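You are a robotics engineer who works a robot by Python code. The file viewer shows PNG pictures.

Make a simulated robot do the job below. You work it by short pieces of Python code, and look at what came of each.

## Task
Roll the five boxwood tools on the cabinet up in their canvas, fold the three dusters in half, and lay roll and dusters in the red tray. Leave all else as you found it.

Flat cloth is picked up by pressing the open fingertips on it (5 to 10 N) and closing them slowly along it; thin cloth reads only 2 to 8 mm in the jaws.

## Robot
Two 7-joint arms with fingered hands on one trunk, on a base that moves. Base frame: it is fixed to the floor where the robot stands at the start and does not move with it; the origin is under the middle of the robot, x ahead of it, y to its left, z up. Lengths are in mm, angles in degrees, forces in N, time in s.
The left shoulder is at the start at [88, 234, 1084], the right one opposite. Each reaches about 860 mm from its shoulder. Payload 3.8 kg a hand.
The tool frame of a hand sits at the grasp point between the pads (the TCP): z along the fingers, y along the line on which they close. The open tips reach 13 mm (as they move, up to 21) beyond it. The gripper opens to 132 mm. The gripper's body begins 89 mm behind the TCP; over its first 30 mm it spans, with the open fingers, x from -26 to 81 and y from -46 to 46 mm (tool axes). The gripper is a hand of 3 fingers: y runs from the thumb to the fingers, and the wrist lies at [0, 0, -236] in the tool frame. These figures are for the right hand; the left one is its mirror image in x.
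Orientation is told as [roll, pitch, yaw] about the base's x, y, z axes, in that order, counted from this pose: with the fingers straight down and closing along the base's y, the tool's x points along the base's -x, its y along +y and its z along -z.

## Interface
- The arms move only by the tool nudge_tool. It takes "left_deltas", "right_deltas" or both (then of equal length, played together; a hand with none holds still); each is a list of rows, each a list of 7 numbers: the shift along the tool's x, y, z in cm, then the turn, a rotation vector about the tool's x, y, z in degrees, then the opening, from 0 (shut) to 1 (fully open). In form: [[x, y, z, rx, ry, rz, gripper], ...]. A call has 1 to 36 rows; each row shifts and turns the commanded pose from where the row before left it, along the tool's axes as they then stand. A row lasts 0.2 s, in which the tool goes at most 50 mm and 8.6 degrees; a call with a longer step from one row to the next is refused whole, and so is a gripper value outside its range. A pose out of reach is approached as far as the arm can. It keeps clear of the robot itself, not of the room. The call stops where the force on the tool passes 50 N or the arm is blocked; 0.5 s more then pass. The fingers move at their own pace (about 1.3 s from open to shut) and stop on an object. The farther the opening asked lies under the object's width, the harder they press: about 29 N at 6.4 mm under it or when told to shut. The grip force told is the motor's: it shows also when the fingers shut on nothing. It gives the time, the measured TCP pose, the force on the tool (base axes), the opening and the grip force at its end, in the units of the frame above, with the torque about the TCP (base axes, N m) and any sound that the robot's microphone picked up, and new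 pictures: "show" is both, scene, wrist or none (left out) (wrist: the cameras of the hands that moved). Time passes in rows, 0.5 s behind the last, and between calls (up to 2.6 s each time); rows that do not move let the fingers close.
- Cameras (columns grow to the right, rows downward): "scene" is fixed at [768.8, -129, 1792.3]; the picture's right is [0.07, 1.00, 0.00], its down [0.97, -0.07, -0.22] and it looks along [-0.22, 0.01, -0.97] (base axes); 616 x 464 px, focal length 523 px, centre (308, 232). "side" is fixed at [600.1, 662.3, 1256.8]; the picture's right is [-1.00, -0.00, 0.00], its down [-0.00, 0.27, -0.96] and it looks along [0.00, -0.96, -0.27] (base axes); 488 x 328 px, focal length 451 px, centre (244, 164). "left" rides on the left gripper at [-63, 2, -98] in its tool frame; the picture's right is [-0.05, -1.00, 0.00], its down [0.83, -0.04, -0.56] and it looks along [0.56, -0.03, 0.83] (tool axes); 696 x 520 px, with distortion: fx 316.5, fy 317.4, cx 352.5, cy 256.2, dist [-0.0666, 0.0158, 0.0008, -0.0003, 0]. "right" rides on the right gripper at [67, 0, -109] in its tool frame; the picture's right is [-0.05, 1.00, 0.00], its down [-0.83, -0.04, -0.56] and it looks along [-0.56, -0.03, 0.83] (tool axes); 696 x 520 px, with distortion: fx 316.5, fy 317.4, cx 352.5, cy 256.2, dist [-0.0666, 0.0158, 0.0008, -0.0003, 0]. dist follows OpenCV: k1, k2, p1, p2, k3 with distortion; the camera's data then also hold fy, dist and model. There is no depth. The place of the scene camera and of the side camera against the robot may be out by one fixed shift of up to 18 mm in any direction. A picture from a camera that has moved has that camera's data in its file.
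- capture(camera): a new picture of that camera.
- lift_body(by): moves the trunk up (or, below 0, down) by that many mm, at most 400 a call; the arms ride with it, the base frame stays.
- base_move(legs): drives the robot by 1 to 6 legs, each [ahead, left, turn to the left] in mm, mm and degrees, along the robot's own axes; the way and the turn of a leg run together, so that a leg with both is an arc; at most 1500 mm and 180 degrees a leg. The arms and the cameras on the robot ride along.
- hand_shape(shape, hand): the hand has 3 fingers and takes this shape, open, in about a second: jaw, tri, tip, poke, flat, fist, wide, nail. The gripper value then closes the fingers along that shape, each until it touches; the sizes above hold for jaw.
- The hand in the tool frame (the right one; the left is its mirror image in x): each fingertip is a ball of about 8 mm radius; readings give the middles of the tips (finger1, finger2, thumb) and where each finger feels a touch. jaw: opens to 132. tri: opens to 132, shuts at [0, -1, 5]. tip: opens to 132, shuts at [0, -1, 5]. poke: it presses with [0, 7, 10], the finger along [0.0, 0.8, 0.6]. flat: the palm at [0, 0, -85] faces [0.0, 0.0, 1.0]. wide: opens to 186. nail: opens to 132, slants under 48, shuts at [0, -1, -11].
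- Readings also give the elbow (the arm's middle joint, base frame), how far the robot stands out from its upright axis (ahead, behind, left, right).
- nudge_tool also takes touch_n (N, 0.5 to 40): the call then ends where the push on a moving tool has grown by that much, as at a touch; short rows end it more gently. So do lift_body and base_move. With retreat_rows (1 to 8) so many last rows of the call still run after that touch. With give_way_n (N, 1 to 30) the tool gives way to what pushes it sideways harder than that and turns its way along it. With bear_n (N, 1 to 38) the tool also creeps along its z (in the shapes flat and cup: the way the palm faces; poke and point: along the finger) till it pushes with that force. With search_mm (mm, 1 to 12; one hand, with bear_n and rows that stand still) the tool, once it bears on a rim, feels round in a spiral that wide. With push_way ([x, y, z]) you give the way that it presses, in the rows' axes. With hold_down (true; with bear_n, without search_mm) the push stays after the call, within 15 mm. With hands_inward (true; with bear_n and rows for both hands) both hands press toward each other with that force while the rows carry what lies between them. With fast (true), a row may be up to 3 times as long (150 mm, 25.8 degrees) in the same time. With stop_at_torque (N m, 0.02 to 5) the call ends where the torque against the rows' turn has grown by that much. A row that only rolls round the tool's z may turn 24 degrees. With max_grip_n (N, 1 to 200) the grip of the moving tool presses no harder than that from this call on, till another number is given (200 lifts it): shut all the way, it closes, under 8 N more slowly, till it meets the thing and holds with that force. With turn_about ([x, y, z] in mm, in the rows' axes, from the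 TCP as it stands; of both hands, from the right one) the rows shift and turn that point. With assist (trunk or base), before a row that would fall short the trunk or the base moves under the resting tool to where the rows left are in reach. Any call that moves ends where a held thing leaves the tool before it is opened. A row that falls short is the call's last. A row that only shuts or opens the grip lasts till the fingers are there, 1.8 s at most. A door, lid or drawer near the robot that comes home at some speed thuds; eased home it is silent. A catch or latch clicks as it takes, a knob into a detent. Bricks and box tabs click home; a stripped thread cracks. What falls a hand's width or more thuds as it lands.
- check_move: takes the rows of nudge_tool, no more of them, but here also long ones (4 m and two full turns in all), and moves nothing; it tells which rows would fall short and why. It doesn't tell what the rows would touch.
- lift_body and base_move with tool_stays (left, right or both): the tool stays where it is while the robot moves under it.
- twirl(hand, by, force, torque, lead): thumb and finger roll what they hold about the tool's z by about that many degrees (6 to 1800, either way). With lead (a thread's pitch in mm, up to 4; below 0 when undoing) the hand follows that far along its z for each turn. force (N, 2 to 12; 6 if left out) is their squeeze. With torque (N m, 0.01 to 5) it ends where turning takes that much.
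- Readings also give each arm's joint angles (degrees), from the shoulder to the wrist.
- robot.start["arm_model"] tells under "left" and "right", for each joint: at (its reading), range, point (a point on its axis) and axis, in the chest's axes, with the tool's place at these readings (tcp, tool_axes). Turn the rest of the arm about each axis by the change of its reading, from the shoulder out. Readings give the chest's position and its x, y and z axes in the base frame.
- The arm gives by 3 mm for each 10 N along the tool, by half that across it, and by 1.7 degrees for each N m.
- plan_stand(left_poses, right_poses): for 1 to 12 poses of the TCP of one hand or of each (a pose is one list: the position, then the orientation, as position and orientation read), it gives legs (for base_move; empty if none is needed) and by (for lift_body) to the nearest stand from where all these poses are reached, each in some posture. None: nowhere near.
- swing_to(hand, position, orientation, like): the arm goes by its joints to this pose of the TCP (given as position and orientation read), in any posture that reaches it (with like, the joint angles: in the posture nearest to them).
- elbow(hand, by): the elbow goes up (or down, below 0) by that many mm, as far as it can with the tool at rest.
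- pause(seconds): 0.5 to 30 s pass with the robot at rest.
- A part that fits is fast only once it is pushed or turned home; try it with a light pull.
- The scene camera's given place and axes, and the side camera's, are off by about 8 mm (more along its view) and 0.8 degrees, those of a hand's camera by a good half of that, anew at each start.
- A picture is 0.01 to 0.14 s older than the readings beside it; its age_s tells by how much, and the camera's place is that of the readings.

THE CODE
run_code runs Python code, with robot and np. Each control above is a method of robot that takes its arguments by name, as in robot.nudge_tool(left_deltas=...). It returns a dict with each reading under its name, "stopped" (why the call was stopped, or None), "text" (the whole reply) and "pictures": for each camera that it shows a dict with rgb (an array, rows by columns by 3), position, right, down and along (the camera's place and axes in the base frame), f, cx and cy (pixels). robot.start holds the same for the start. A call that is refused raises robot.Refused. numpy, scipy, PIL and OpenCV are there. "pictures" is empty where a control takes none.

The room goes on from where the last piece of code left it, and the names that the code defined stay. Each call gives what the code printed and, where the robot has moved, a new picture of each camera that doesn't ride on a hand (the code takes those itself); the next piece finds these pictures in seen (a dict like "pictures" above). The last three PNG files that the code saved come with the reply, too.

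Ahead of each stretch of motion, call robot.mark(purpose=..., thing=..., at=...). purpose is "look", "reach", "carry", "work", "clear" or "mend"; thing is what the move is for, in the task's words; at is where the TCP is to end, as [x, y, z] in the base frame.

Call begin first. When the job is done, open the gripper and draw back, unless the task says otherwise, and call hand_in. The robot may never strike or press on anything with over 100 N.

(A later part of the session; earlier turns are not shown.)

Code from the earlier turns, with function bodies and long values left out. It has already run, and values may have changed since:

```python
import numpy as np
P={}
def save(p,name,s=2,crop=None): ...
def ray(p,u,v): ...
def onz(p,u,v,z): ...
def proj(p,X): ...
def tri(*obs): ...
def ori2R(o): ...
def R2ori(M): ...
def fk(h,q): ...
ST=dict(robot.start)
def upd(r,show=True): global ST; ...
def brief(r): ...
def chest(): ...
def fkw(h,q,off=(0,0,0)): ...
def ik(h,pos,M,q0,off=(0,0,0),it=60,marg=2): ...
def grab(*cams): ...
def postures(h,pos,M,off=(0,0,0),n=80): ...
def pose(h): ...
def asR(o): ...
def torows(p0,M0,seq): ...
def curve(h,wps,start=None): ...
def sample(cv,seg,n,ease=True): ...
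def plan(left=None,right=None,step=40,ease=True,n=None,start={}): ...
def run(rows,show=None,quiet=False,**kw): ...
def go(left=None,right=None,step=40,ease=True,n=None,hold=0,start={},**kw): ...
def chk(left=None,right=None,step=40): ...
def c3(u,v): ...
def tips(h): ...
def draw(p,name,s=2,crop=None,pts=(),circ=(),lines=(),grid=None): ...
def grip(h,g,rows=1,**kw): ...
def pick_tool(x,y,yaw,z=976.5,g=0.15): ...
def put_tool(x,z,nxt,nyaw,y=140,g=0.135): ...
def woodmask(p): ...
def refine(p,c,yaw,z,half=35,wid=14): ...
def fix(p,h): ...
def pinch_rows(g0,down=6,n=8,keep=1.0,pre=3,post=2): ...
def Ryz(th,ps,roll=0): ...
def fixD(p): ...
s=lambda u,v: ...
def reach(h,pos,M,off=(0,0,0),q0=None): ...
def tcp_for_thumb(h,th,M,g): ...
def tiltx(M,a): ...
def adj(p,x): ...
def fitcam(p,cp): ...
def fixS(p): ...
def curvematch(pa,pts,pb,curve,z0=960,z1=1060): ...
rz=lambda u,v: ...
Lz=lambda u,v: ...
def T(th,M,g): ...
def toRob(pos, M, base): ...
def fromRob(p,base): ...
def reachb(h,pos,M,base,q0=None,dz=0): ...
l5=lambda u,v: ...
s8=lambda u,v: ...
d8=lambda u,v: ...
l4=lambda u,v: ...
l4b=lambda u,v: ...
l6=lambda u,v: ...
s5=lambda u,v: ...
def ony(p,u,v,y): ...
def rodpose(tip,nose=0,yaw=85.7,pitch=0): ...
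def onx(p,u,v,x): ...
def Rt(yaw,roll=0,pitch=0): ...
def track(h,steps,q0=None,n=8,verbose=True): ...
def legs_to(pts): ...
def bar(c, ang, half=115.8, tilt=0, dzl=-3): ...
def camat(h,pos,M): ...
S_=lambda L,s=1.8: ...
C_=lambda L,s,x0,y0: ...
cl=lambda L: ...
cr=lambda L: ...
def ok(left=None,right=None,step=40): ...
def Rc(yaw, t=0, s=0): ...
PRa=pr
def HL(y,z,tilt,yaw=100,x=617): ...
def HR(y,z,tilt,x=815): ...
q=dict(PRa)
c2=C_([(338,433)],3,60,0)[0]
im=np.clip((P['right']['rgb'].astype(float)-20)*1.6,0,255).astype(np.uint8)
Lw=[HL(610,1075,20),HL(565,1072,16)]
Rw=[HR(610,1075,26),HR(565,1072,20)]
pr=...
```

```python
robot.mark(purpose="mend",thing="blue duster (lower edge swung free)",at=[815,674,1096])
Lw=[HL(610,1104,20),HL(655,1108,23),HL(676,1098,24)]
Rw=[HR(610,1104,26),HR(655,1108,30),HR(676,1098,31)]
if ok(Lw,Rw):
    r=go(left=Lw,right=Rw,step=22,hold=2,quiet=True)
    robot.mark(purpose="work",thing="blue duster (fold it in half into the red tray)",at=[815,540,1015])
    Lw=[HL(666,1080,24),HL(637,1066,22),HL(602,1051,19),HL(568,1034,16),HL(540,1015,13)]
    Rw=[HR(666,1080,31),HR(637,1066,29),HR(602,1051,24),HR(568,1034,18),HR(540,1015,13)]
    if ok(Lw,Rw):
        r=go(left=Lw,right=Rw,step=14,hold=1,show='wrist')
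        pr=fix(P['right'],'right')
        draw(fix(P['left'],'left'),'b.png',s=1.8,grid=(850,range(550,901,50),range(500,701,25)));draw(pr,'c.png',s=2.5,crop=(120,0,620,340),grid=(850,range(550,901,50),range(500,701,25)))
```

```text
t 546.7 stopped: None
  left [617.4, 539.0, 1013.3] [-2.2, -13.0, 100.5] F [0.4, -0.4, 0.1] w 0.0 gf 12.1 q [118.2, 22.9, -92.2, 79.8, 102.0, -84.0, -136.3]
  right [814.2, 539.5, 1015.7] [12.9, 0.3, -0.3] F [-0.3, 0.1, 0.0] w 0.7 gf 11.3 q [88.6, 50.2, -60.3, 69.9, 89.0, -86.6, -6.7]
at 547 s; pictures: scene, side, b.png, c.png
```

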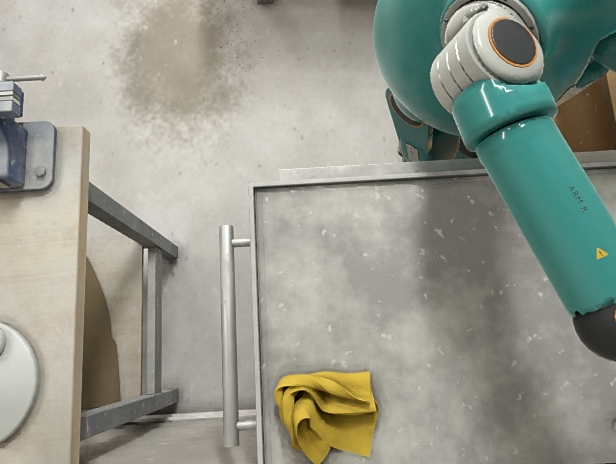

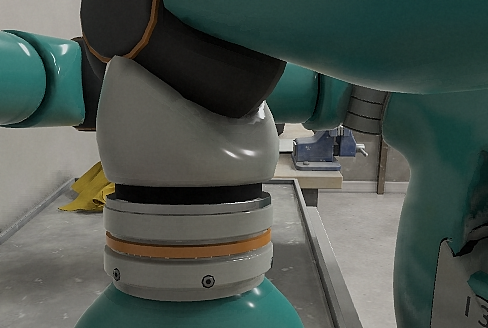

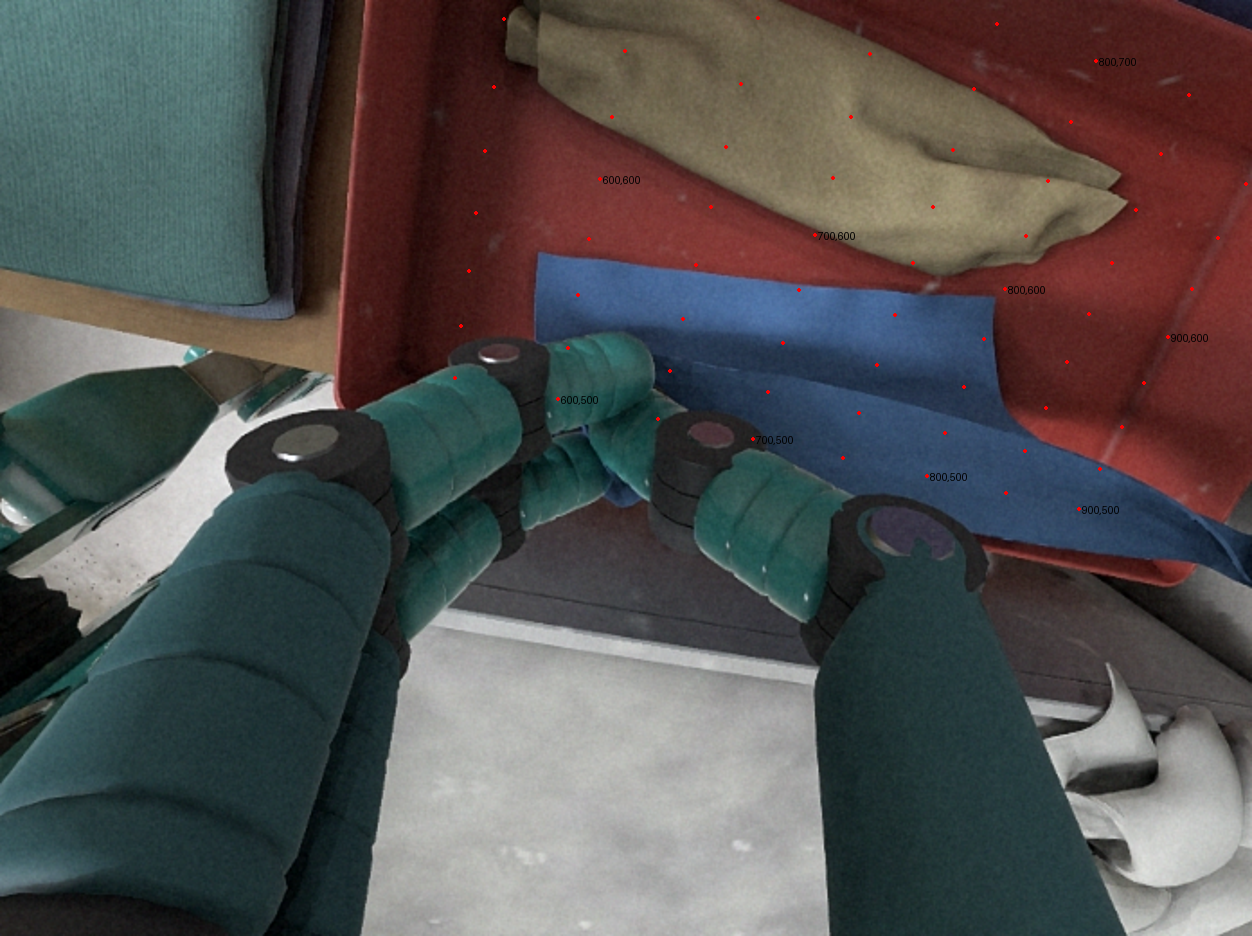

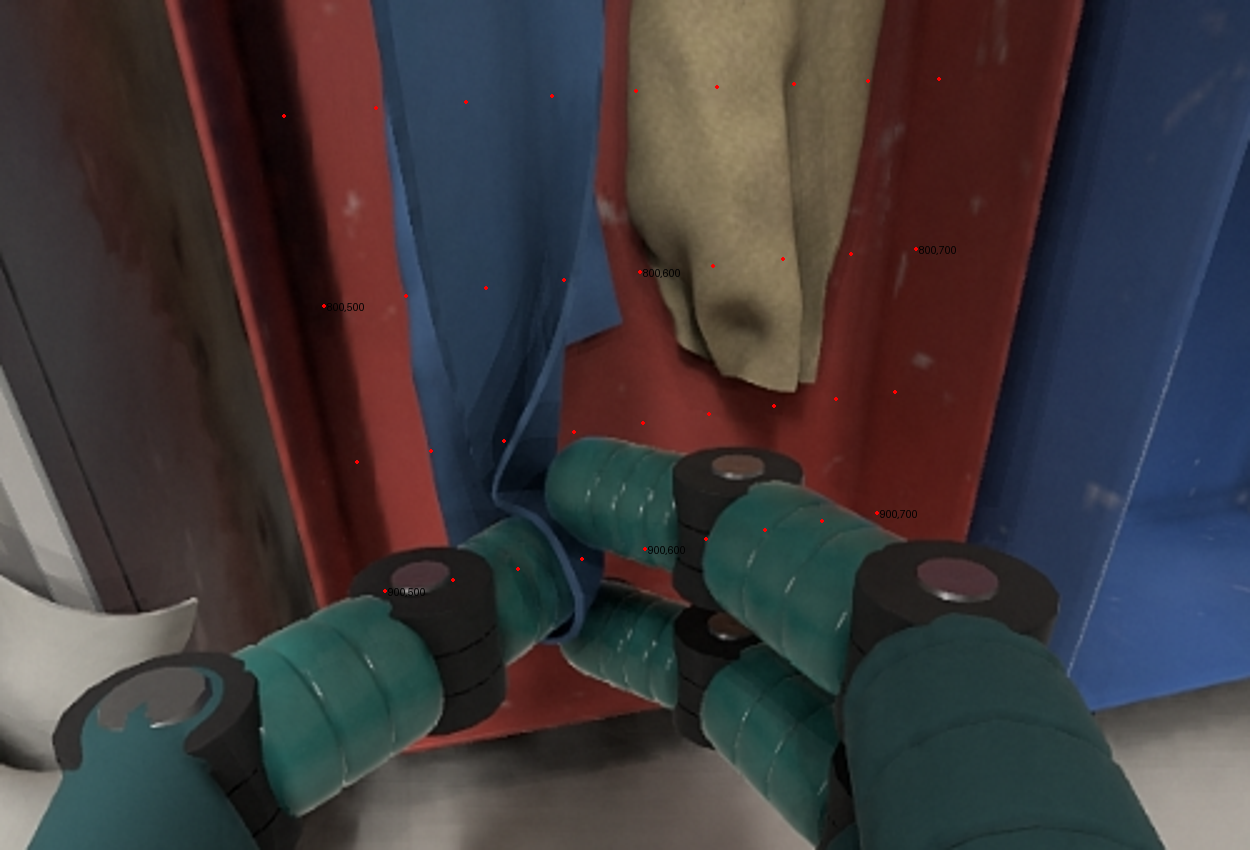

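```python
Lw=[HL(522,990,8,x=612),HL(514,958,3,x=608)]
Rw=[HR(526,995,7,x=810),HR(522,966,2,x=806)]
if ok(Lw,Rw):
    r=go(left=Lw,right=Rw,step=10,hold=1,show='wrist')
    pr=fix(P['right'],'right')
    draw(fix(P['left'],'left'),'b.png',s=1.8,grid=(843,range(550,901,50),range(500,701,25)));draw(pr,'c.png',s=2.5,crop=(120,0,620,340),grid=(843,range(550,901,50),range(500,701,25)))
```

```text
t 549.0 stopped: None
  left [607.9, 514.6, 956.1] [-0.5, -2.8, 99.9] F [1.1, -0.1, 0.2] w 0.0 gf 11.9 q [111.1, 24.4, -91.4, 83.2, 103.0, -76.6, -136.1]
  right [806.1, 522.6, 965.5] [2.1, -0.1, 0.1] F [-0.2, 0.0, 0.1] w 0.7 gf 12.4 q [88.3, 45.4, -64.8, 65.9, 86.7, -91.8, -6.9]
at 549 s; pictures: scene, side, b.png, c.png
```

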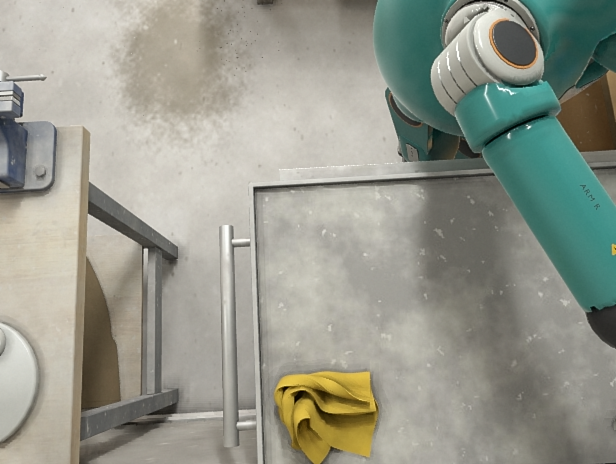

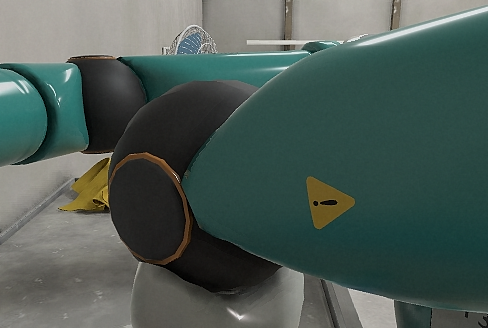

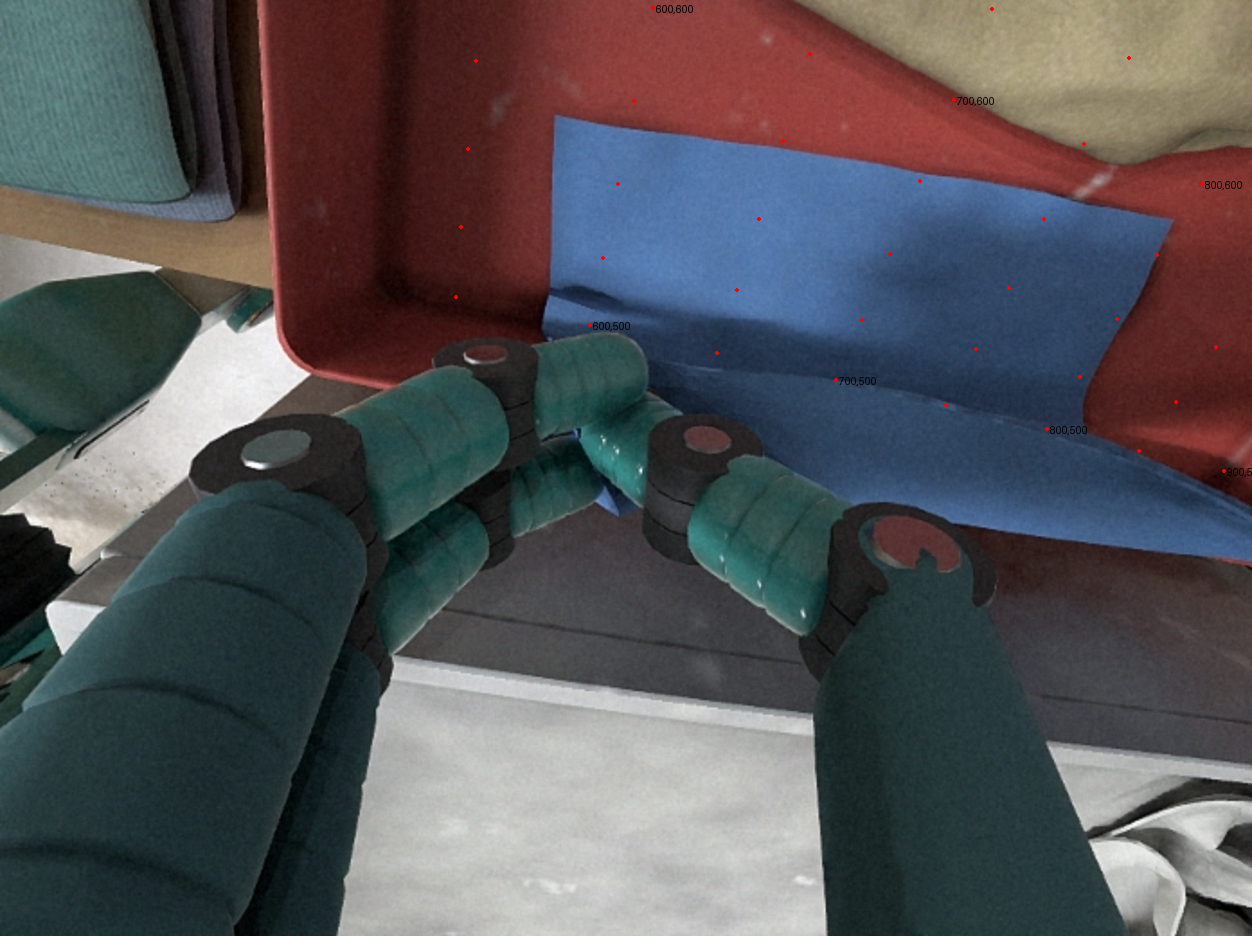

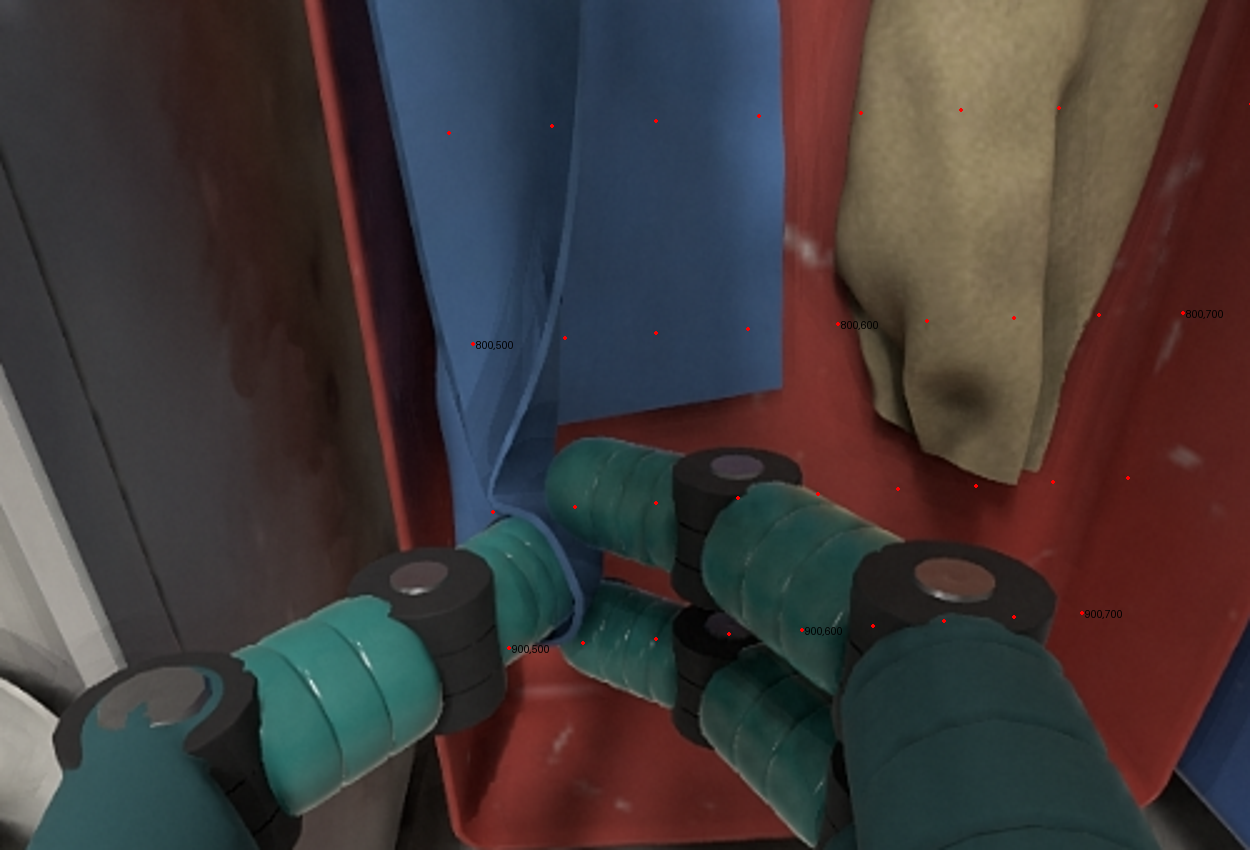

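```python
pl=fix(P['left'],'left');pr=fix(P['right'],'right')
print('C',tri((pl,*S_([(1173,220)])[0]),(pr,*C_([(782,388)],2.5,120,0)[0])))
for z in (843,836,830): print(z,'D',onz(pl,*S_([(556,115)])[0],z).round(),'C',onz(pl,*S_([(1173,220)])[0],z).round(),onz(pr,*C_([(782,388)],2.5,120,0)[0],z).round(),'side',onz(pl,*S_([(550,280)])[0],z).round(),onz(pr,*C_([(560,424)],2.5,120,0)[0],z).round())
```

```text
C (array([824.4, 591.4, 816.4]), [2.0, 2.0])
843 D [577. 566. 843.] C [798. 587. 843.] [817. 586. 843.] side [583. 513. 843.] [824. 522. 843.]
836 D [576. 566. 836.] C [805. 588. 836.] [819. 588. 836.] side [583. 512. 836.] [826. 522. 836.]
830 D [575. 565. 830.] C [810. 588. 830.] [821. 590. 830.] side [582. 510. 830.] [828. 522. 830.]
at 549 s; pictures: none, as the robot has not moved
```

```python
robot.mark(purpose="work",thing="blue duster (fold it in half into the red tray)",at=[798,576,858])
Lw=[HL(532,928,2,x=605,yaw=95),HL(544,895,1,x=602,yaw=90),HL(546,866,0,x=601,yaw=88)]
Rw=[HR(548,935,3,x=802),HR(570,900,4,x=799),HR(577,866,4,x=798)]
if ok(Lw,Rw):
    r=go(left=Lw,right=Rw,step=12,quiet=True)
    r=run({h:[[0,0,0.25,0,0,0,0]]*2+[[0,0,0,0,0,0,0]]*4 for h in('left','right')},bear_n=3.5,show='wrist')
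    pr=fix(P['right'],'right')
    draw(fix(P['left'],'left'),'b.png',s=1.8,grid=(840,range(550,901,50),range(500,701,25)));draw(pr,'c.png',s=1.8,grid=(840,range(550,901,50),range(500,701,25)))
```

```text
t 553.3 stopped: None
  left [601.5, 545.6, 857.0] [-0.2, 0.2, 88.0] F [1.4, -0.7, 1.0] w 0.0 gf 12.5 q [100.1, 24.2, -95.1, 79.5, 96.9, -68.8, -152.9]
  right [798.6, 576.7, 853.9] [3.7, 0.1, 0.1] F [-0.3, 0.2, 0.7] w 0.7 gf 11.4 q [84.0, 30.7, -69.2, 46.3, 83.1, -79.5, -13.5]
at 553 s; pictures: scene, side, b.png, c.png
```

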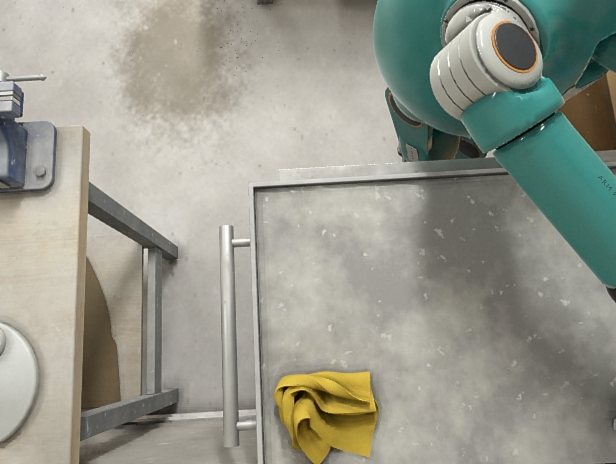

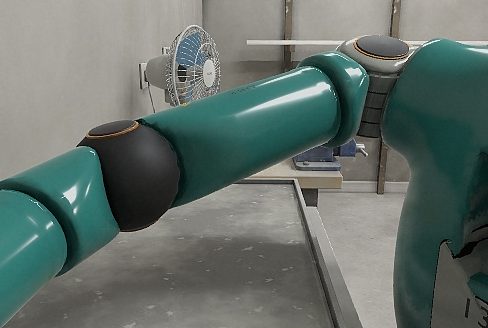

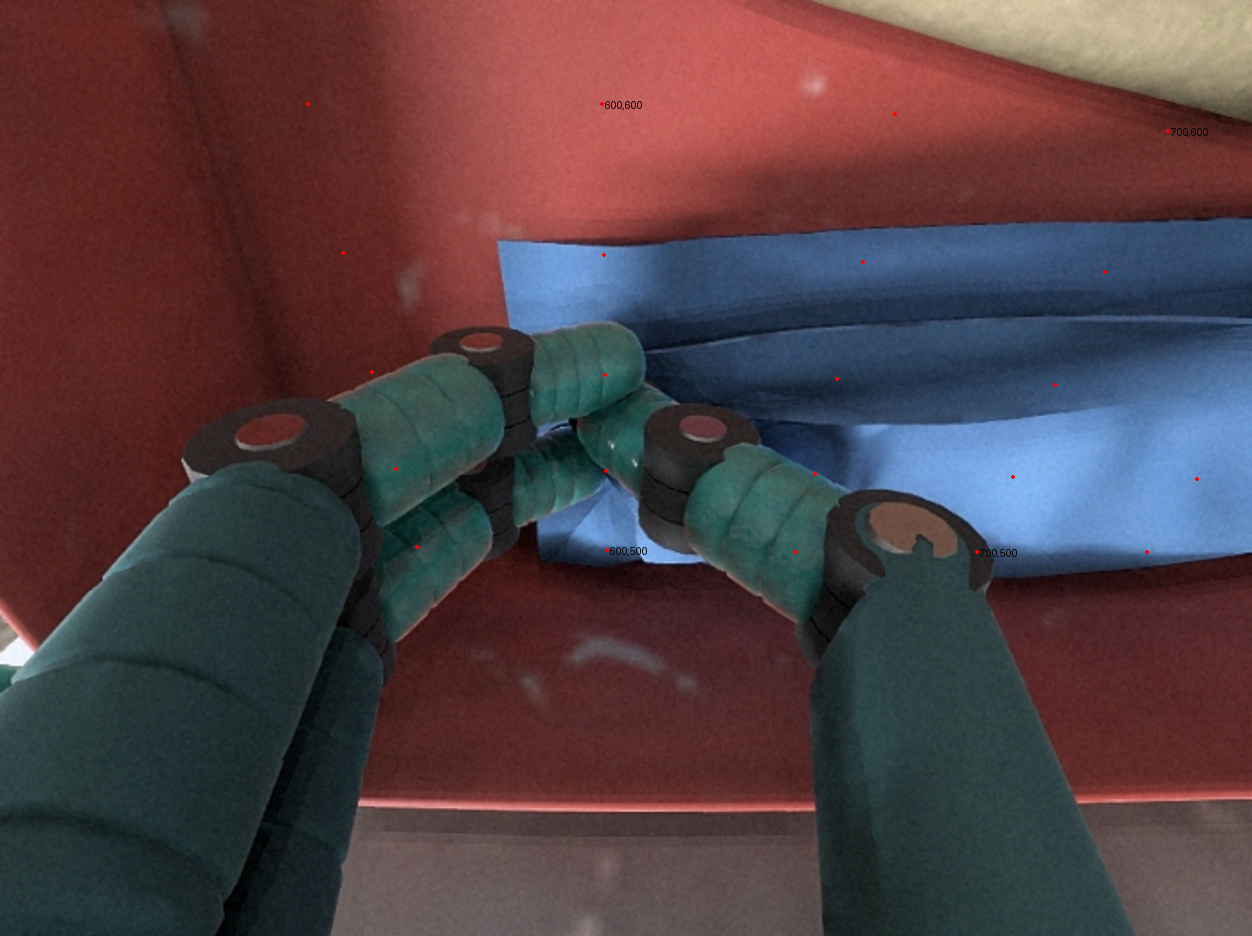

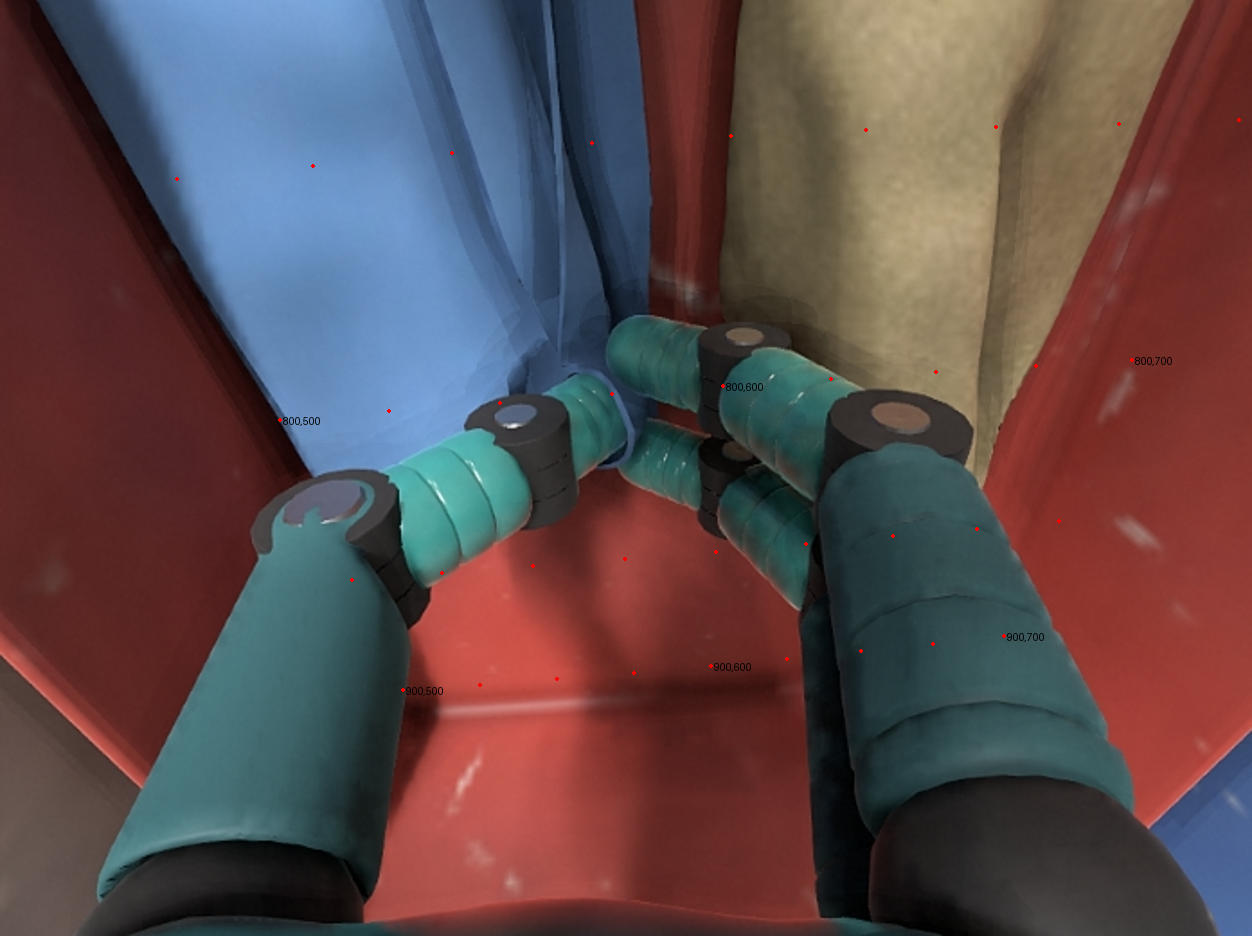

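```python
robot.mark(purpose="work",thing="blue duster (fold it in half into the red tray)",at=[798,592,852])
def wrow(h,d,g=0):
    v=pose(h)[1].T@np.array(d,float)/10;return [v[0],v[1],v[2],0,0,0,g]
r=go(left=[HL(553,863,0,x=602,yaw=88),HL(561,859,0,x=602,yaw=88)],right=[HR(579,857,4,x=799),HR(581,854,4,x=799)],n=3,quiet=True)
rows={'left':[wrow('left',[0,0,-2])]*2+[wrow('left',[0,0,0])]*4+[wrow('left',[0,3.2,0])]*5,
      'right':[wrow('right',[0,0,-1.5])]*2+[wrow('right',[0,0,0])]*4+[wrow('right',[0,2.2,0])]*5}
r=run(rows,bear_n=4,show='wrist')
draw(fix(P['left'],'left'),'b.png',s=1.8,grid=(840,range(550,901,50),range(500,701,25)));draw(fix(P['right'],'right'),'c.png',s=1.8,grid=(840,range(550,901,50),range(500,701,25)))
```

```text
t 557.0 stopped: None
  left [601.8, 577.2, 846.0] [0.1, -0.1, 88.1] F [1.3, -0.7, 1.0] w 0.0 gf 11.7 q [98.0, 25.3, -95.0, 75.7, 96.5, -69.0, -157.9]
  right [798.4, 592.4, 844.7] [4.1, 0.1, 0.1] F [-0.1, -1.0, 3.0] w 0.7 gf 12.6 q [84.9, 25.6, -68.8, 37.3, 82.8, -78.2, -17.4]
at 557 s; pictures: scene, side, b.png, c.png
```

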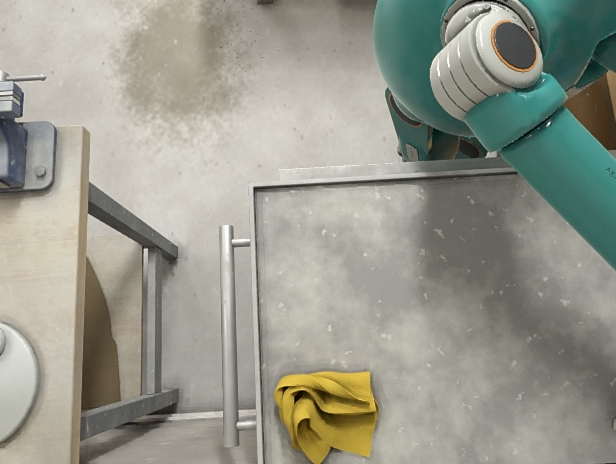

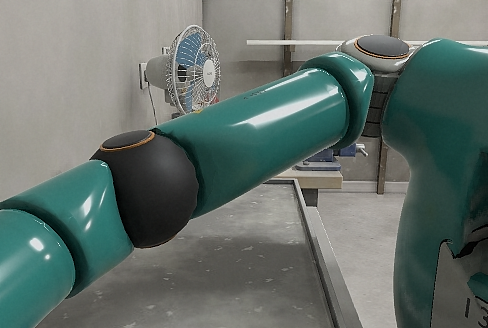

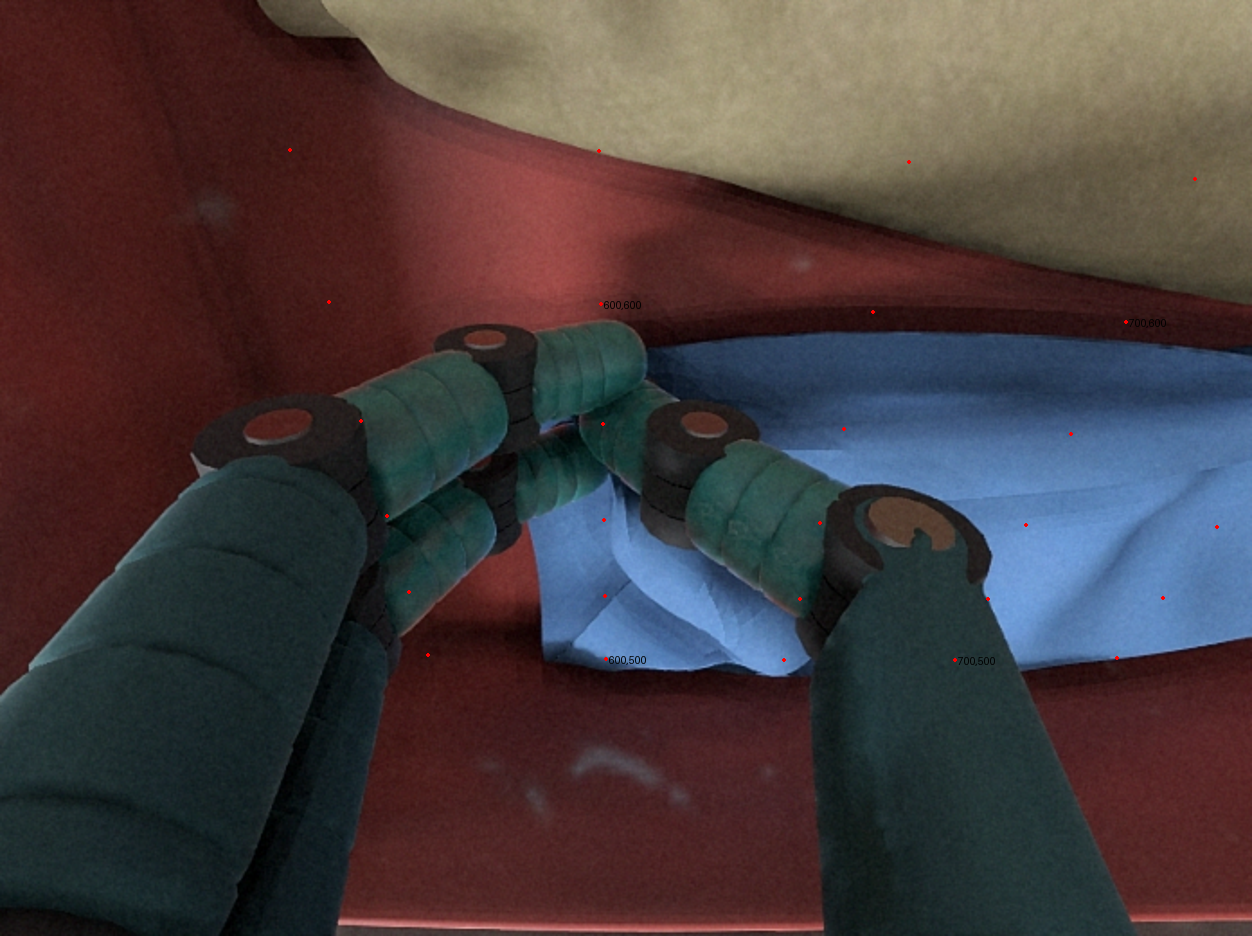

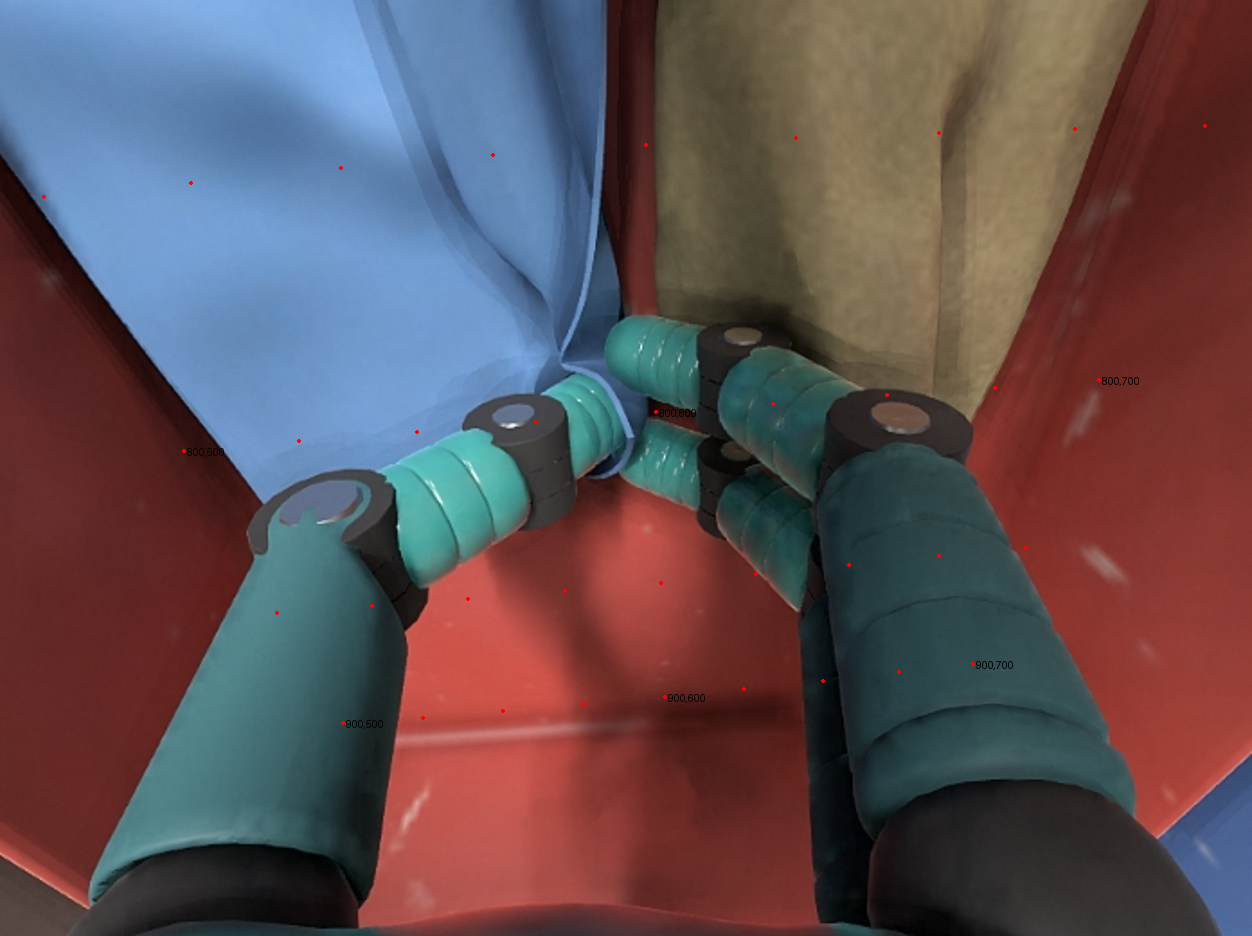

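```python
robot.mark(purpose="work",thing="blue duster (flatten the fold)",at=[600,590,842])
rows={'left':[wrow('left',[-0.5,-3,-1.5])]*2+[wrow('left',[0,0,0])]*5+[wrow('left',[0,3.0,0])]*7,
      'right':[wrow('right',[0,0,0])]*7+[wrow('right',[0,0.8,0])]*7}
r=run(rows,bear_n=5,show='wrist')
draw(fix(P['left'],'left'),'b.png',s=1.8,grid=(832,range(550,901,50),range(500,701,25)));draw(fix(P['right'],'right'),'c.png',s=1.8,grid=(832,range(550,901,50),range(500,701,25)))
```

```text
t 560.3 stopped: None
  left [600.0, 591.5, 837.1] [0.1, 0.0, 88.1] F [1.8, -1.5, 3.9] w 0.0 gf 12.0 q [96.5, 26.0, -94.9, 74.2, 96.0, -68.7, -160.2]
  right [798.5, 597.6, 843.9] [4.1, 0.1, 0.0] F [-0.4, -1.1, 4.7] w 0.7 gf 11.6 q [85.6, 23.4, -68.5, 33.0, 82.9, -78.1, -19.4]
at 560 s; pictures: scene, side, b.png, c.png
```

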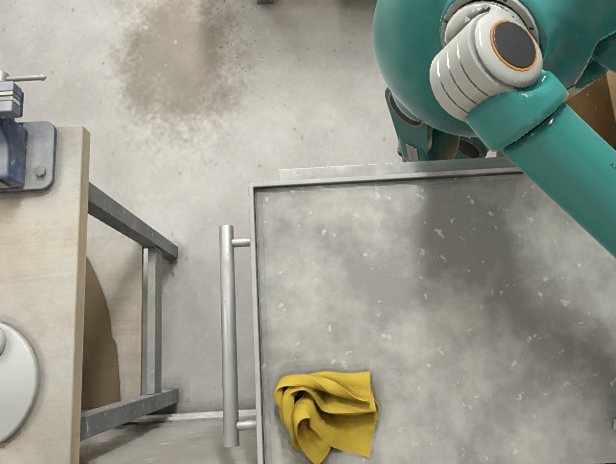

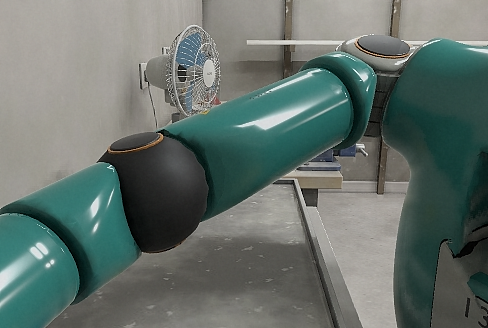

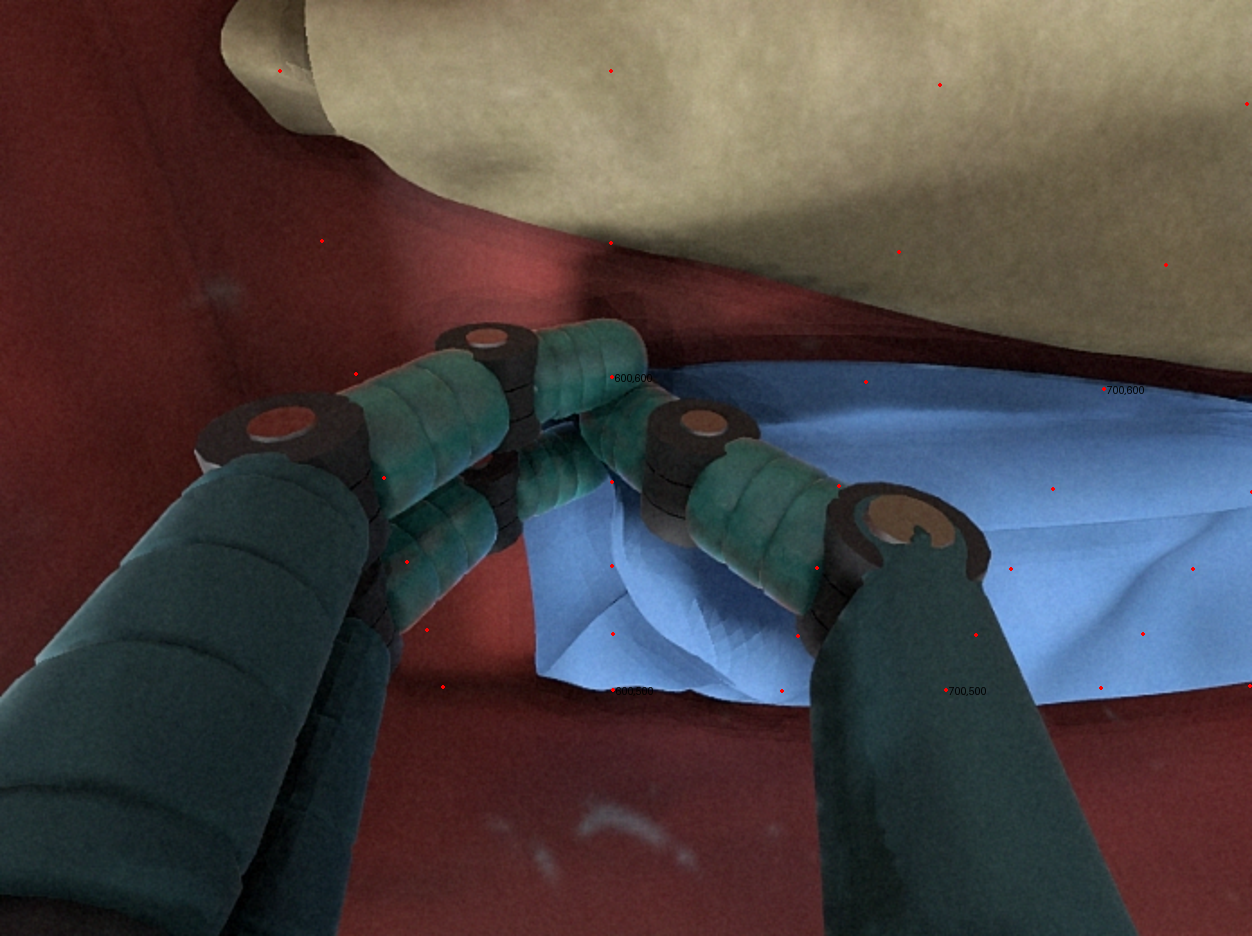

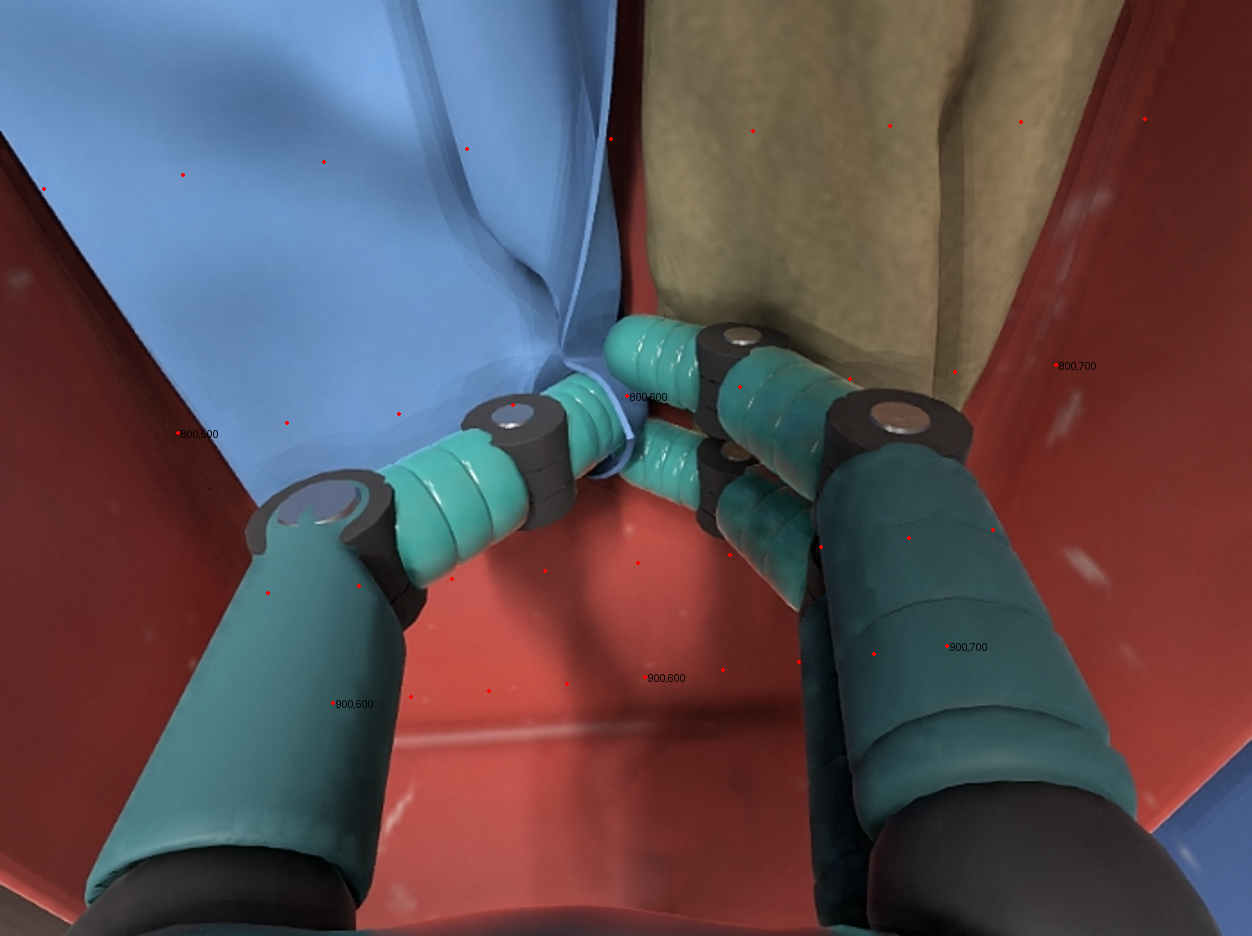

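```python
print(pose('left'), pose('right'))
grab('left','right','scene')
save(P['left'],'l.png',1.5); save(P['right'],'r.png',1.5); save(P['scene'],'s.png',1.8)
```

```text
(array([600. , 591.5, 837.1]), array([[-3.31551784e-02, -9.99448694e-01, -1.74436881e-03],
       [-9.99450216e-01,  3.31551279e-02,  5.78666733e-05],
       [-1.08420217e-19,  1.74532837e-03, -9.99998477e-01]])) (array([798.5, 597.6, 843.9]), array([[-9.99998477e-01,  1.24786518e-04, -1.74086169e-03],
       [ 0.00000000e+00,  9.97440783e-01,  7.14974443e-02],
       [ 1.74532837e-03,  7.14973354e-02, -9.97439264e-01]]))
at 560 s; pictures: l.png, r.png, s.png
```

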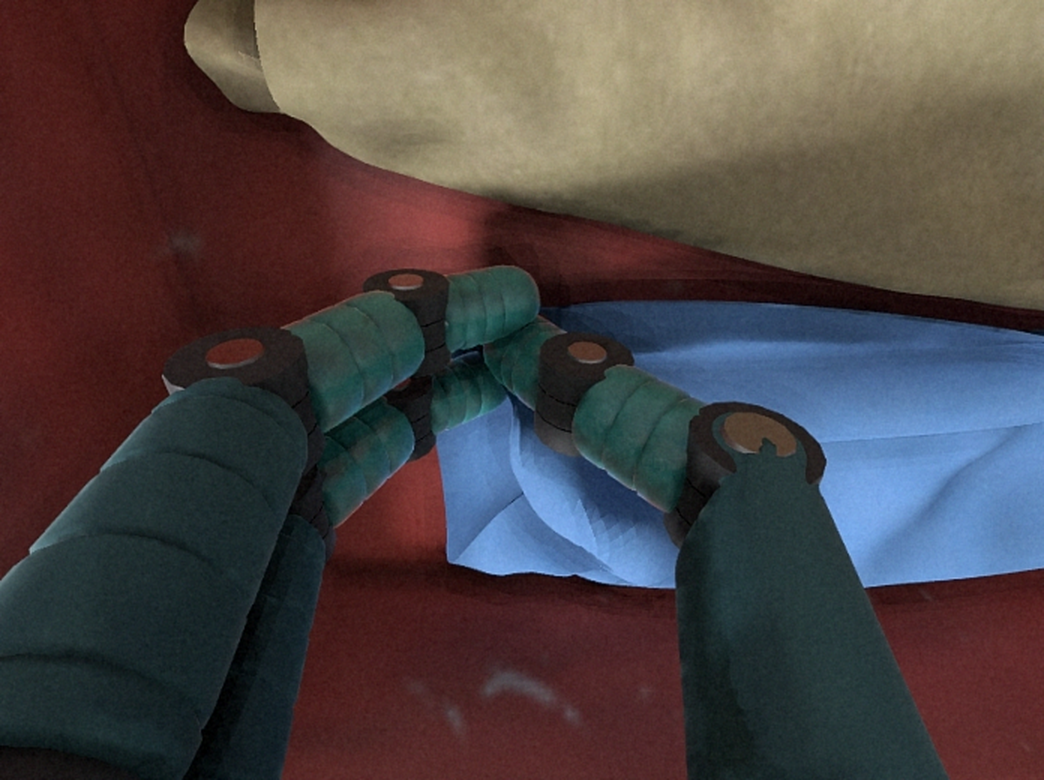

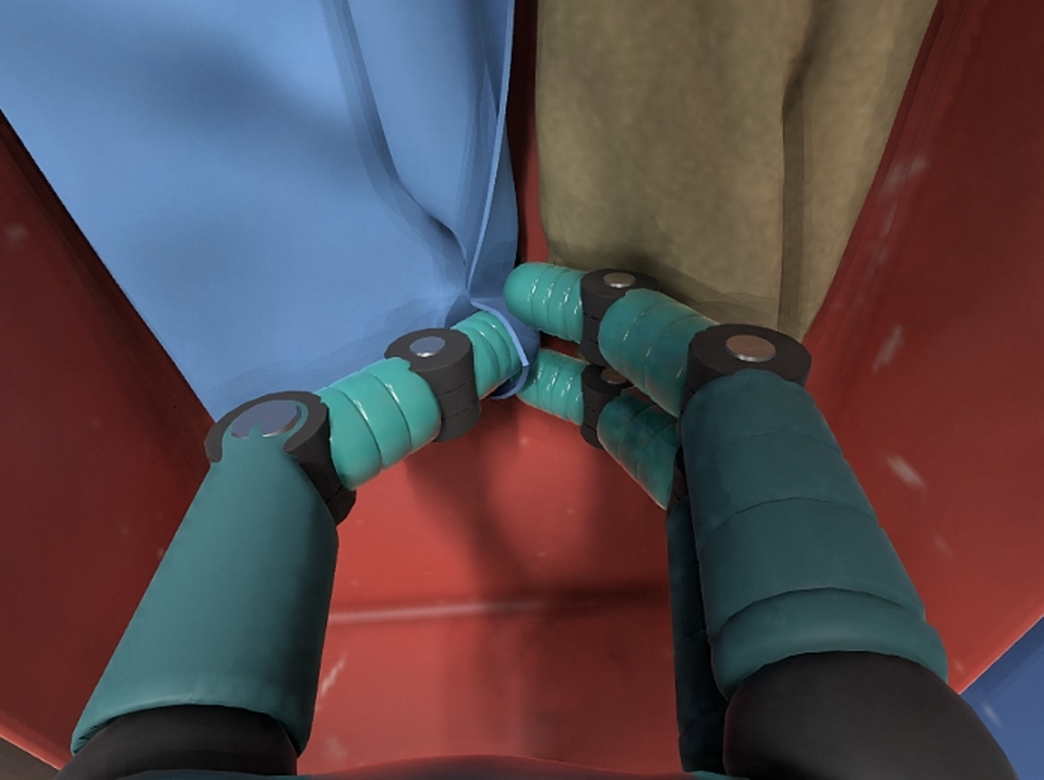

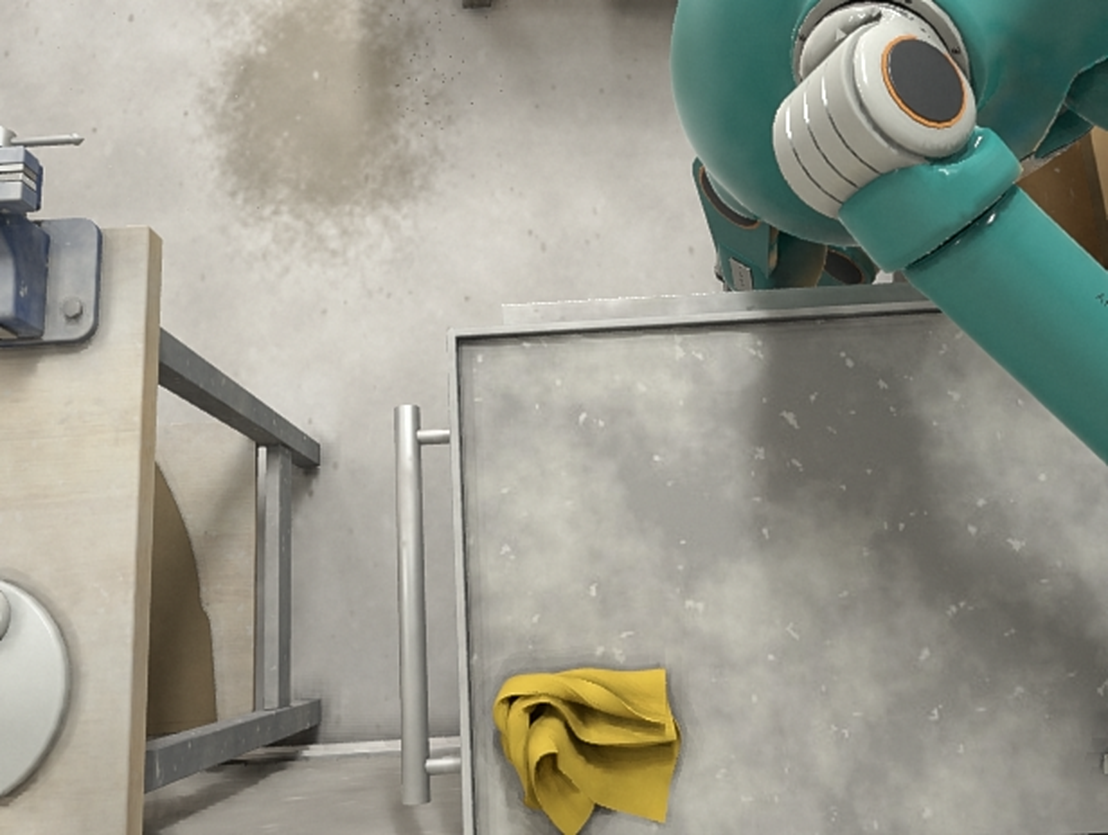

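```python
robot.mark(purpose='clear',thing='blue duster',at=[815,590,880])
Lw=[([600,591.5,841],Rt(88,0),0.12),([598,591.5,846],Rt(88,0),0.26),([590,590,862],Rt(88,0),0.3),([585,588,880],Rt(88,0),0.3)]
Rw=[([798.5,594,848],Rt(0,4),0.10),([799,590,853],Rt(0,4),0.22),([810,588,865],Rt(0,4),0.24),([820,586,885],Rt(0,4),0.24)]
if ok(Lw,Rw):
    r=go(Lw,Rw,n=14,show='wrist')
    save(P['left'],'l.png',1.5); save(P['right'],'r.png',1.5)
```

```text
t 563.6 stopped: None
  left [585.9, 588.6, 878.7] [0.1, -0.1, 88.1] F [1.2, -0.7, 0.8] w 39.1 gf 0.0 q [99.6, 30.7, -92.8, 81.7, 96.9, -71.7, -157.0]
  right [819.5, 586.7, 883.0] [4.2, 0.1, 0.1] F [0.2, 0.1, 0.0] w 31.7 gf 0.1 q [87.6, 27.5, -66.8, 35.7, 83.3, -81.8, -20.4]
at 564 s; pictures: scene, side, l.png, r.png
```

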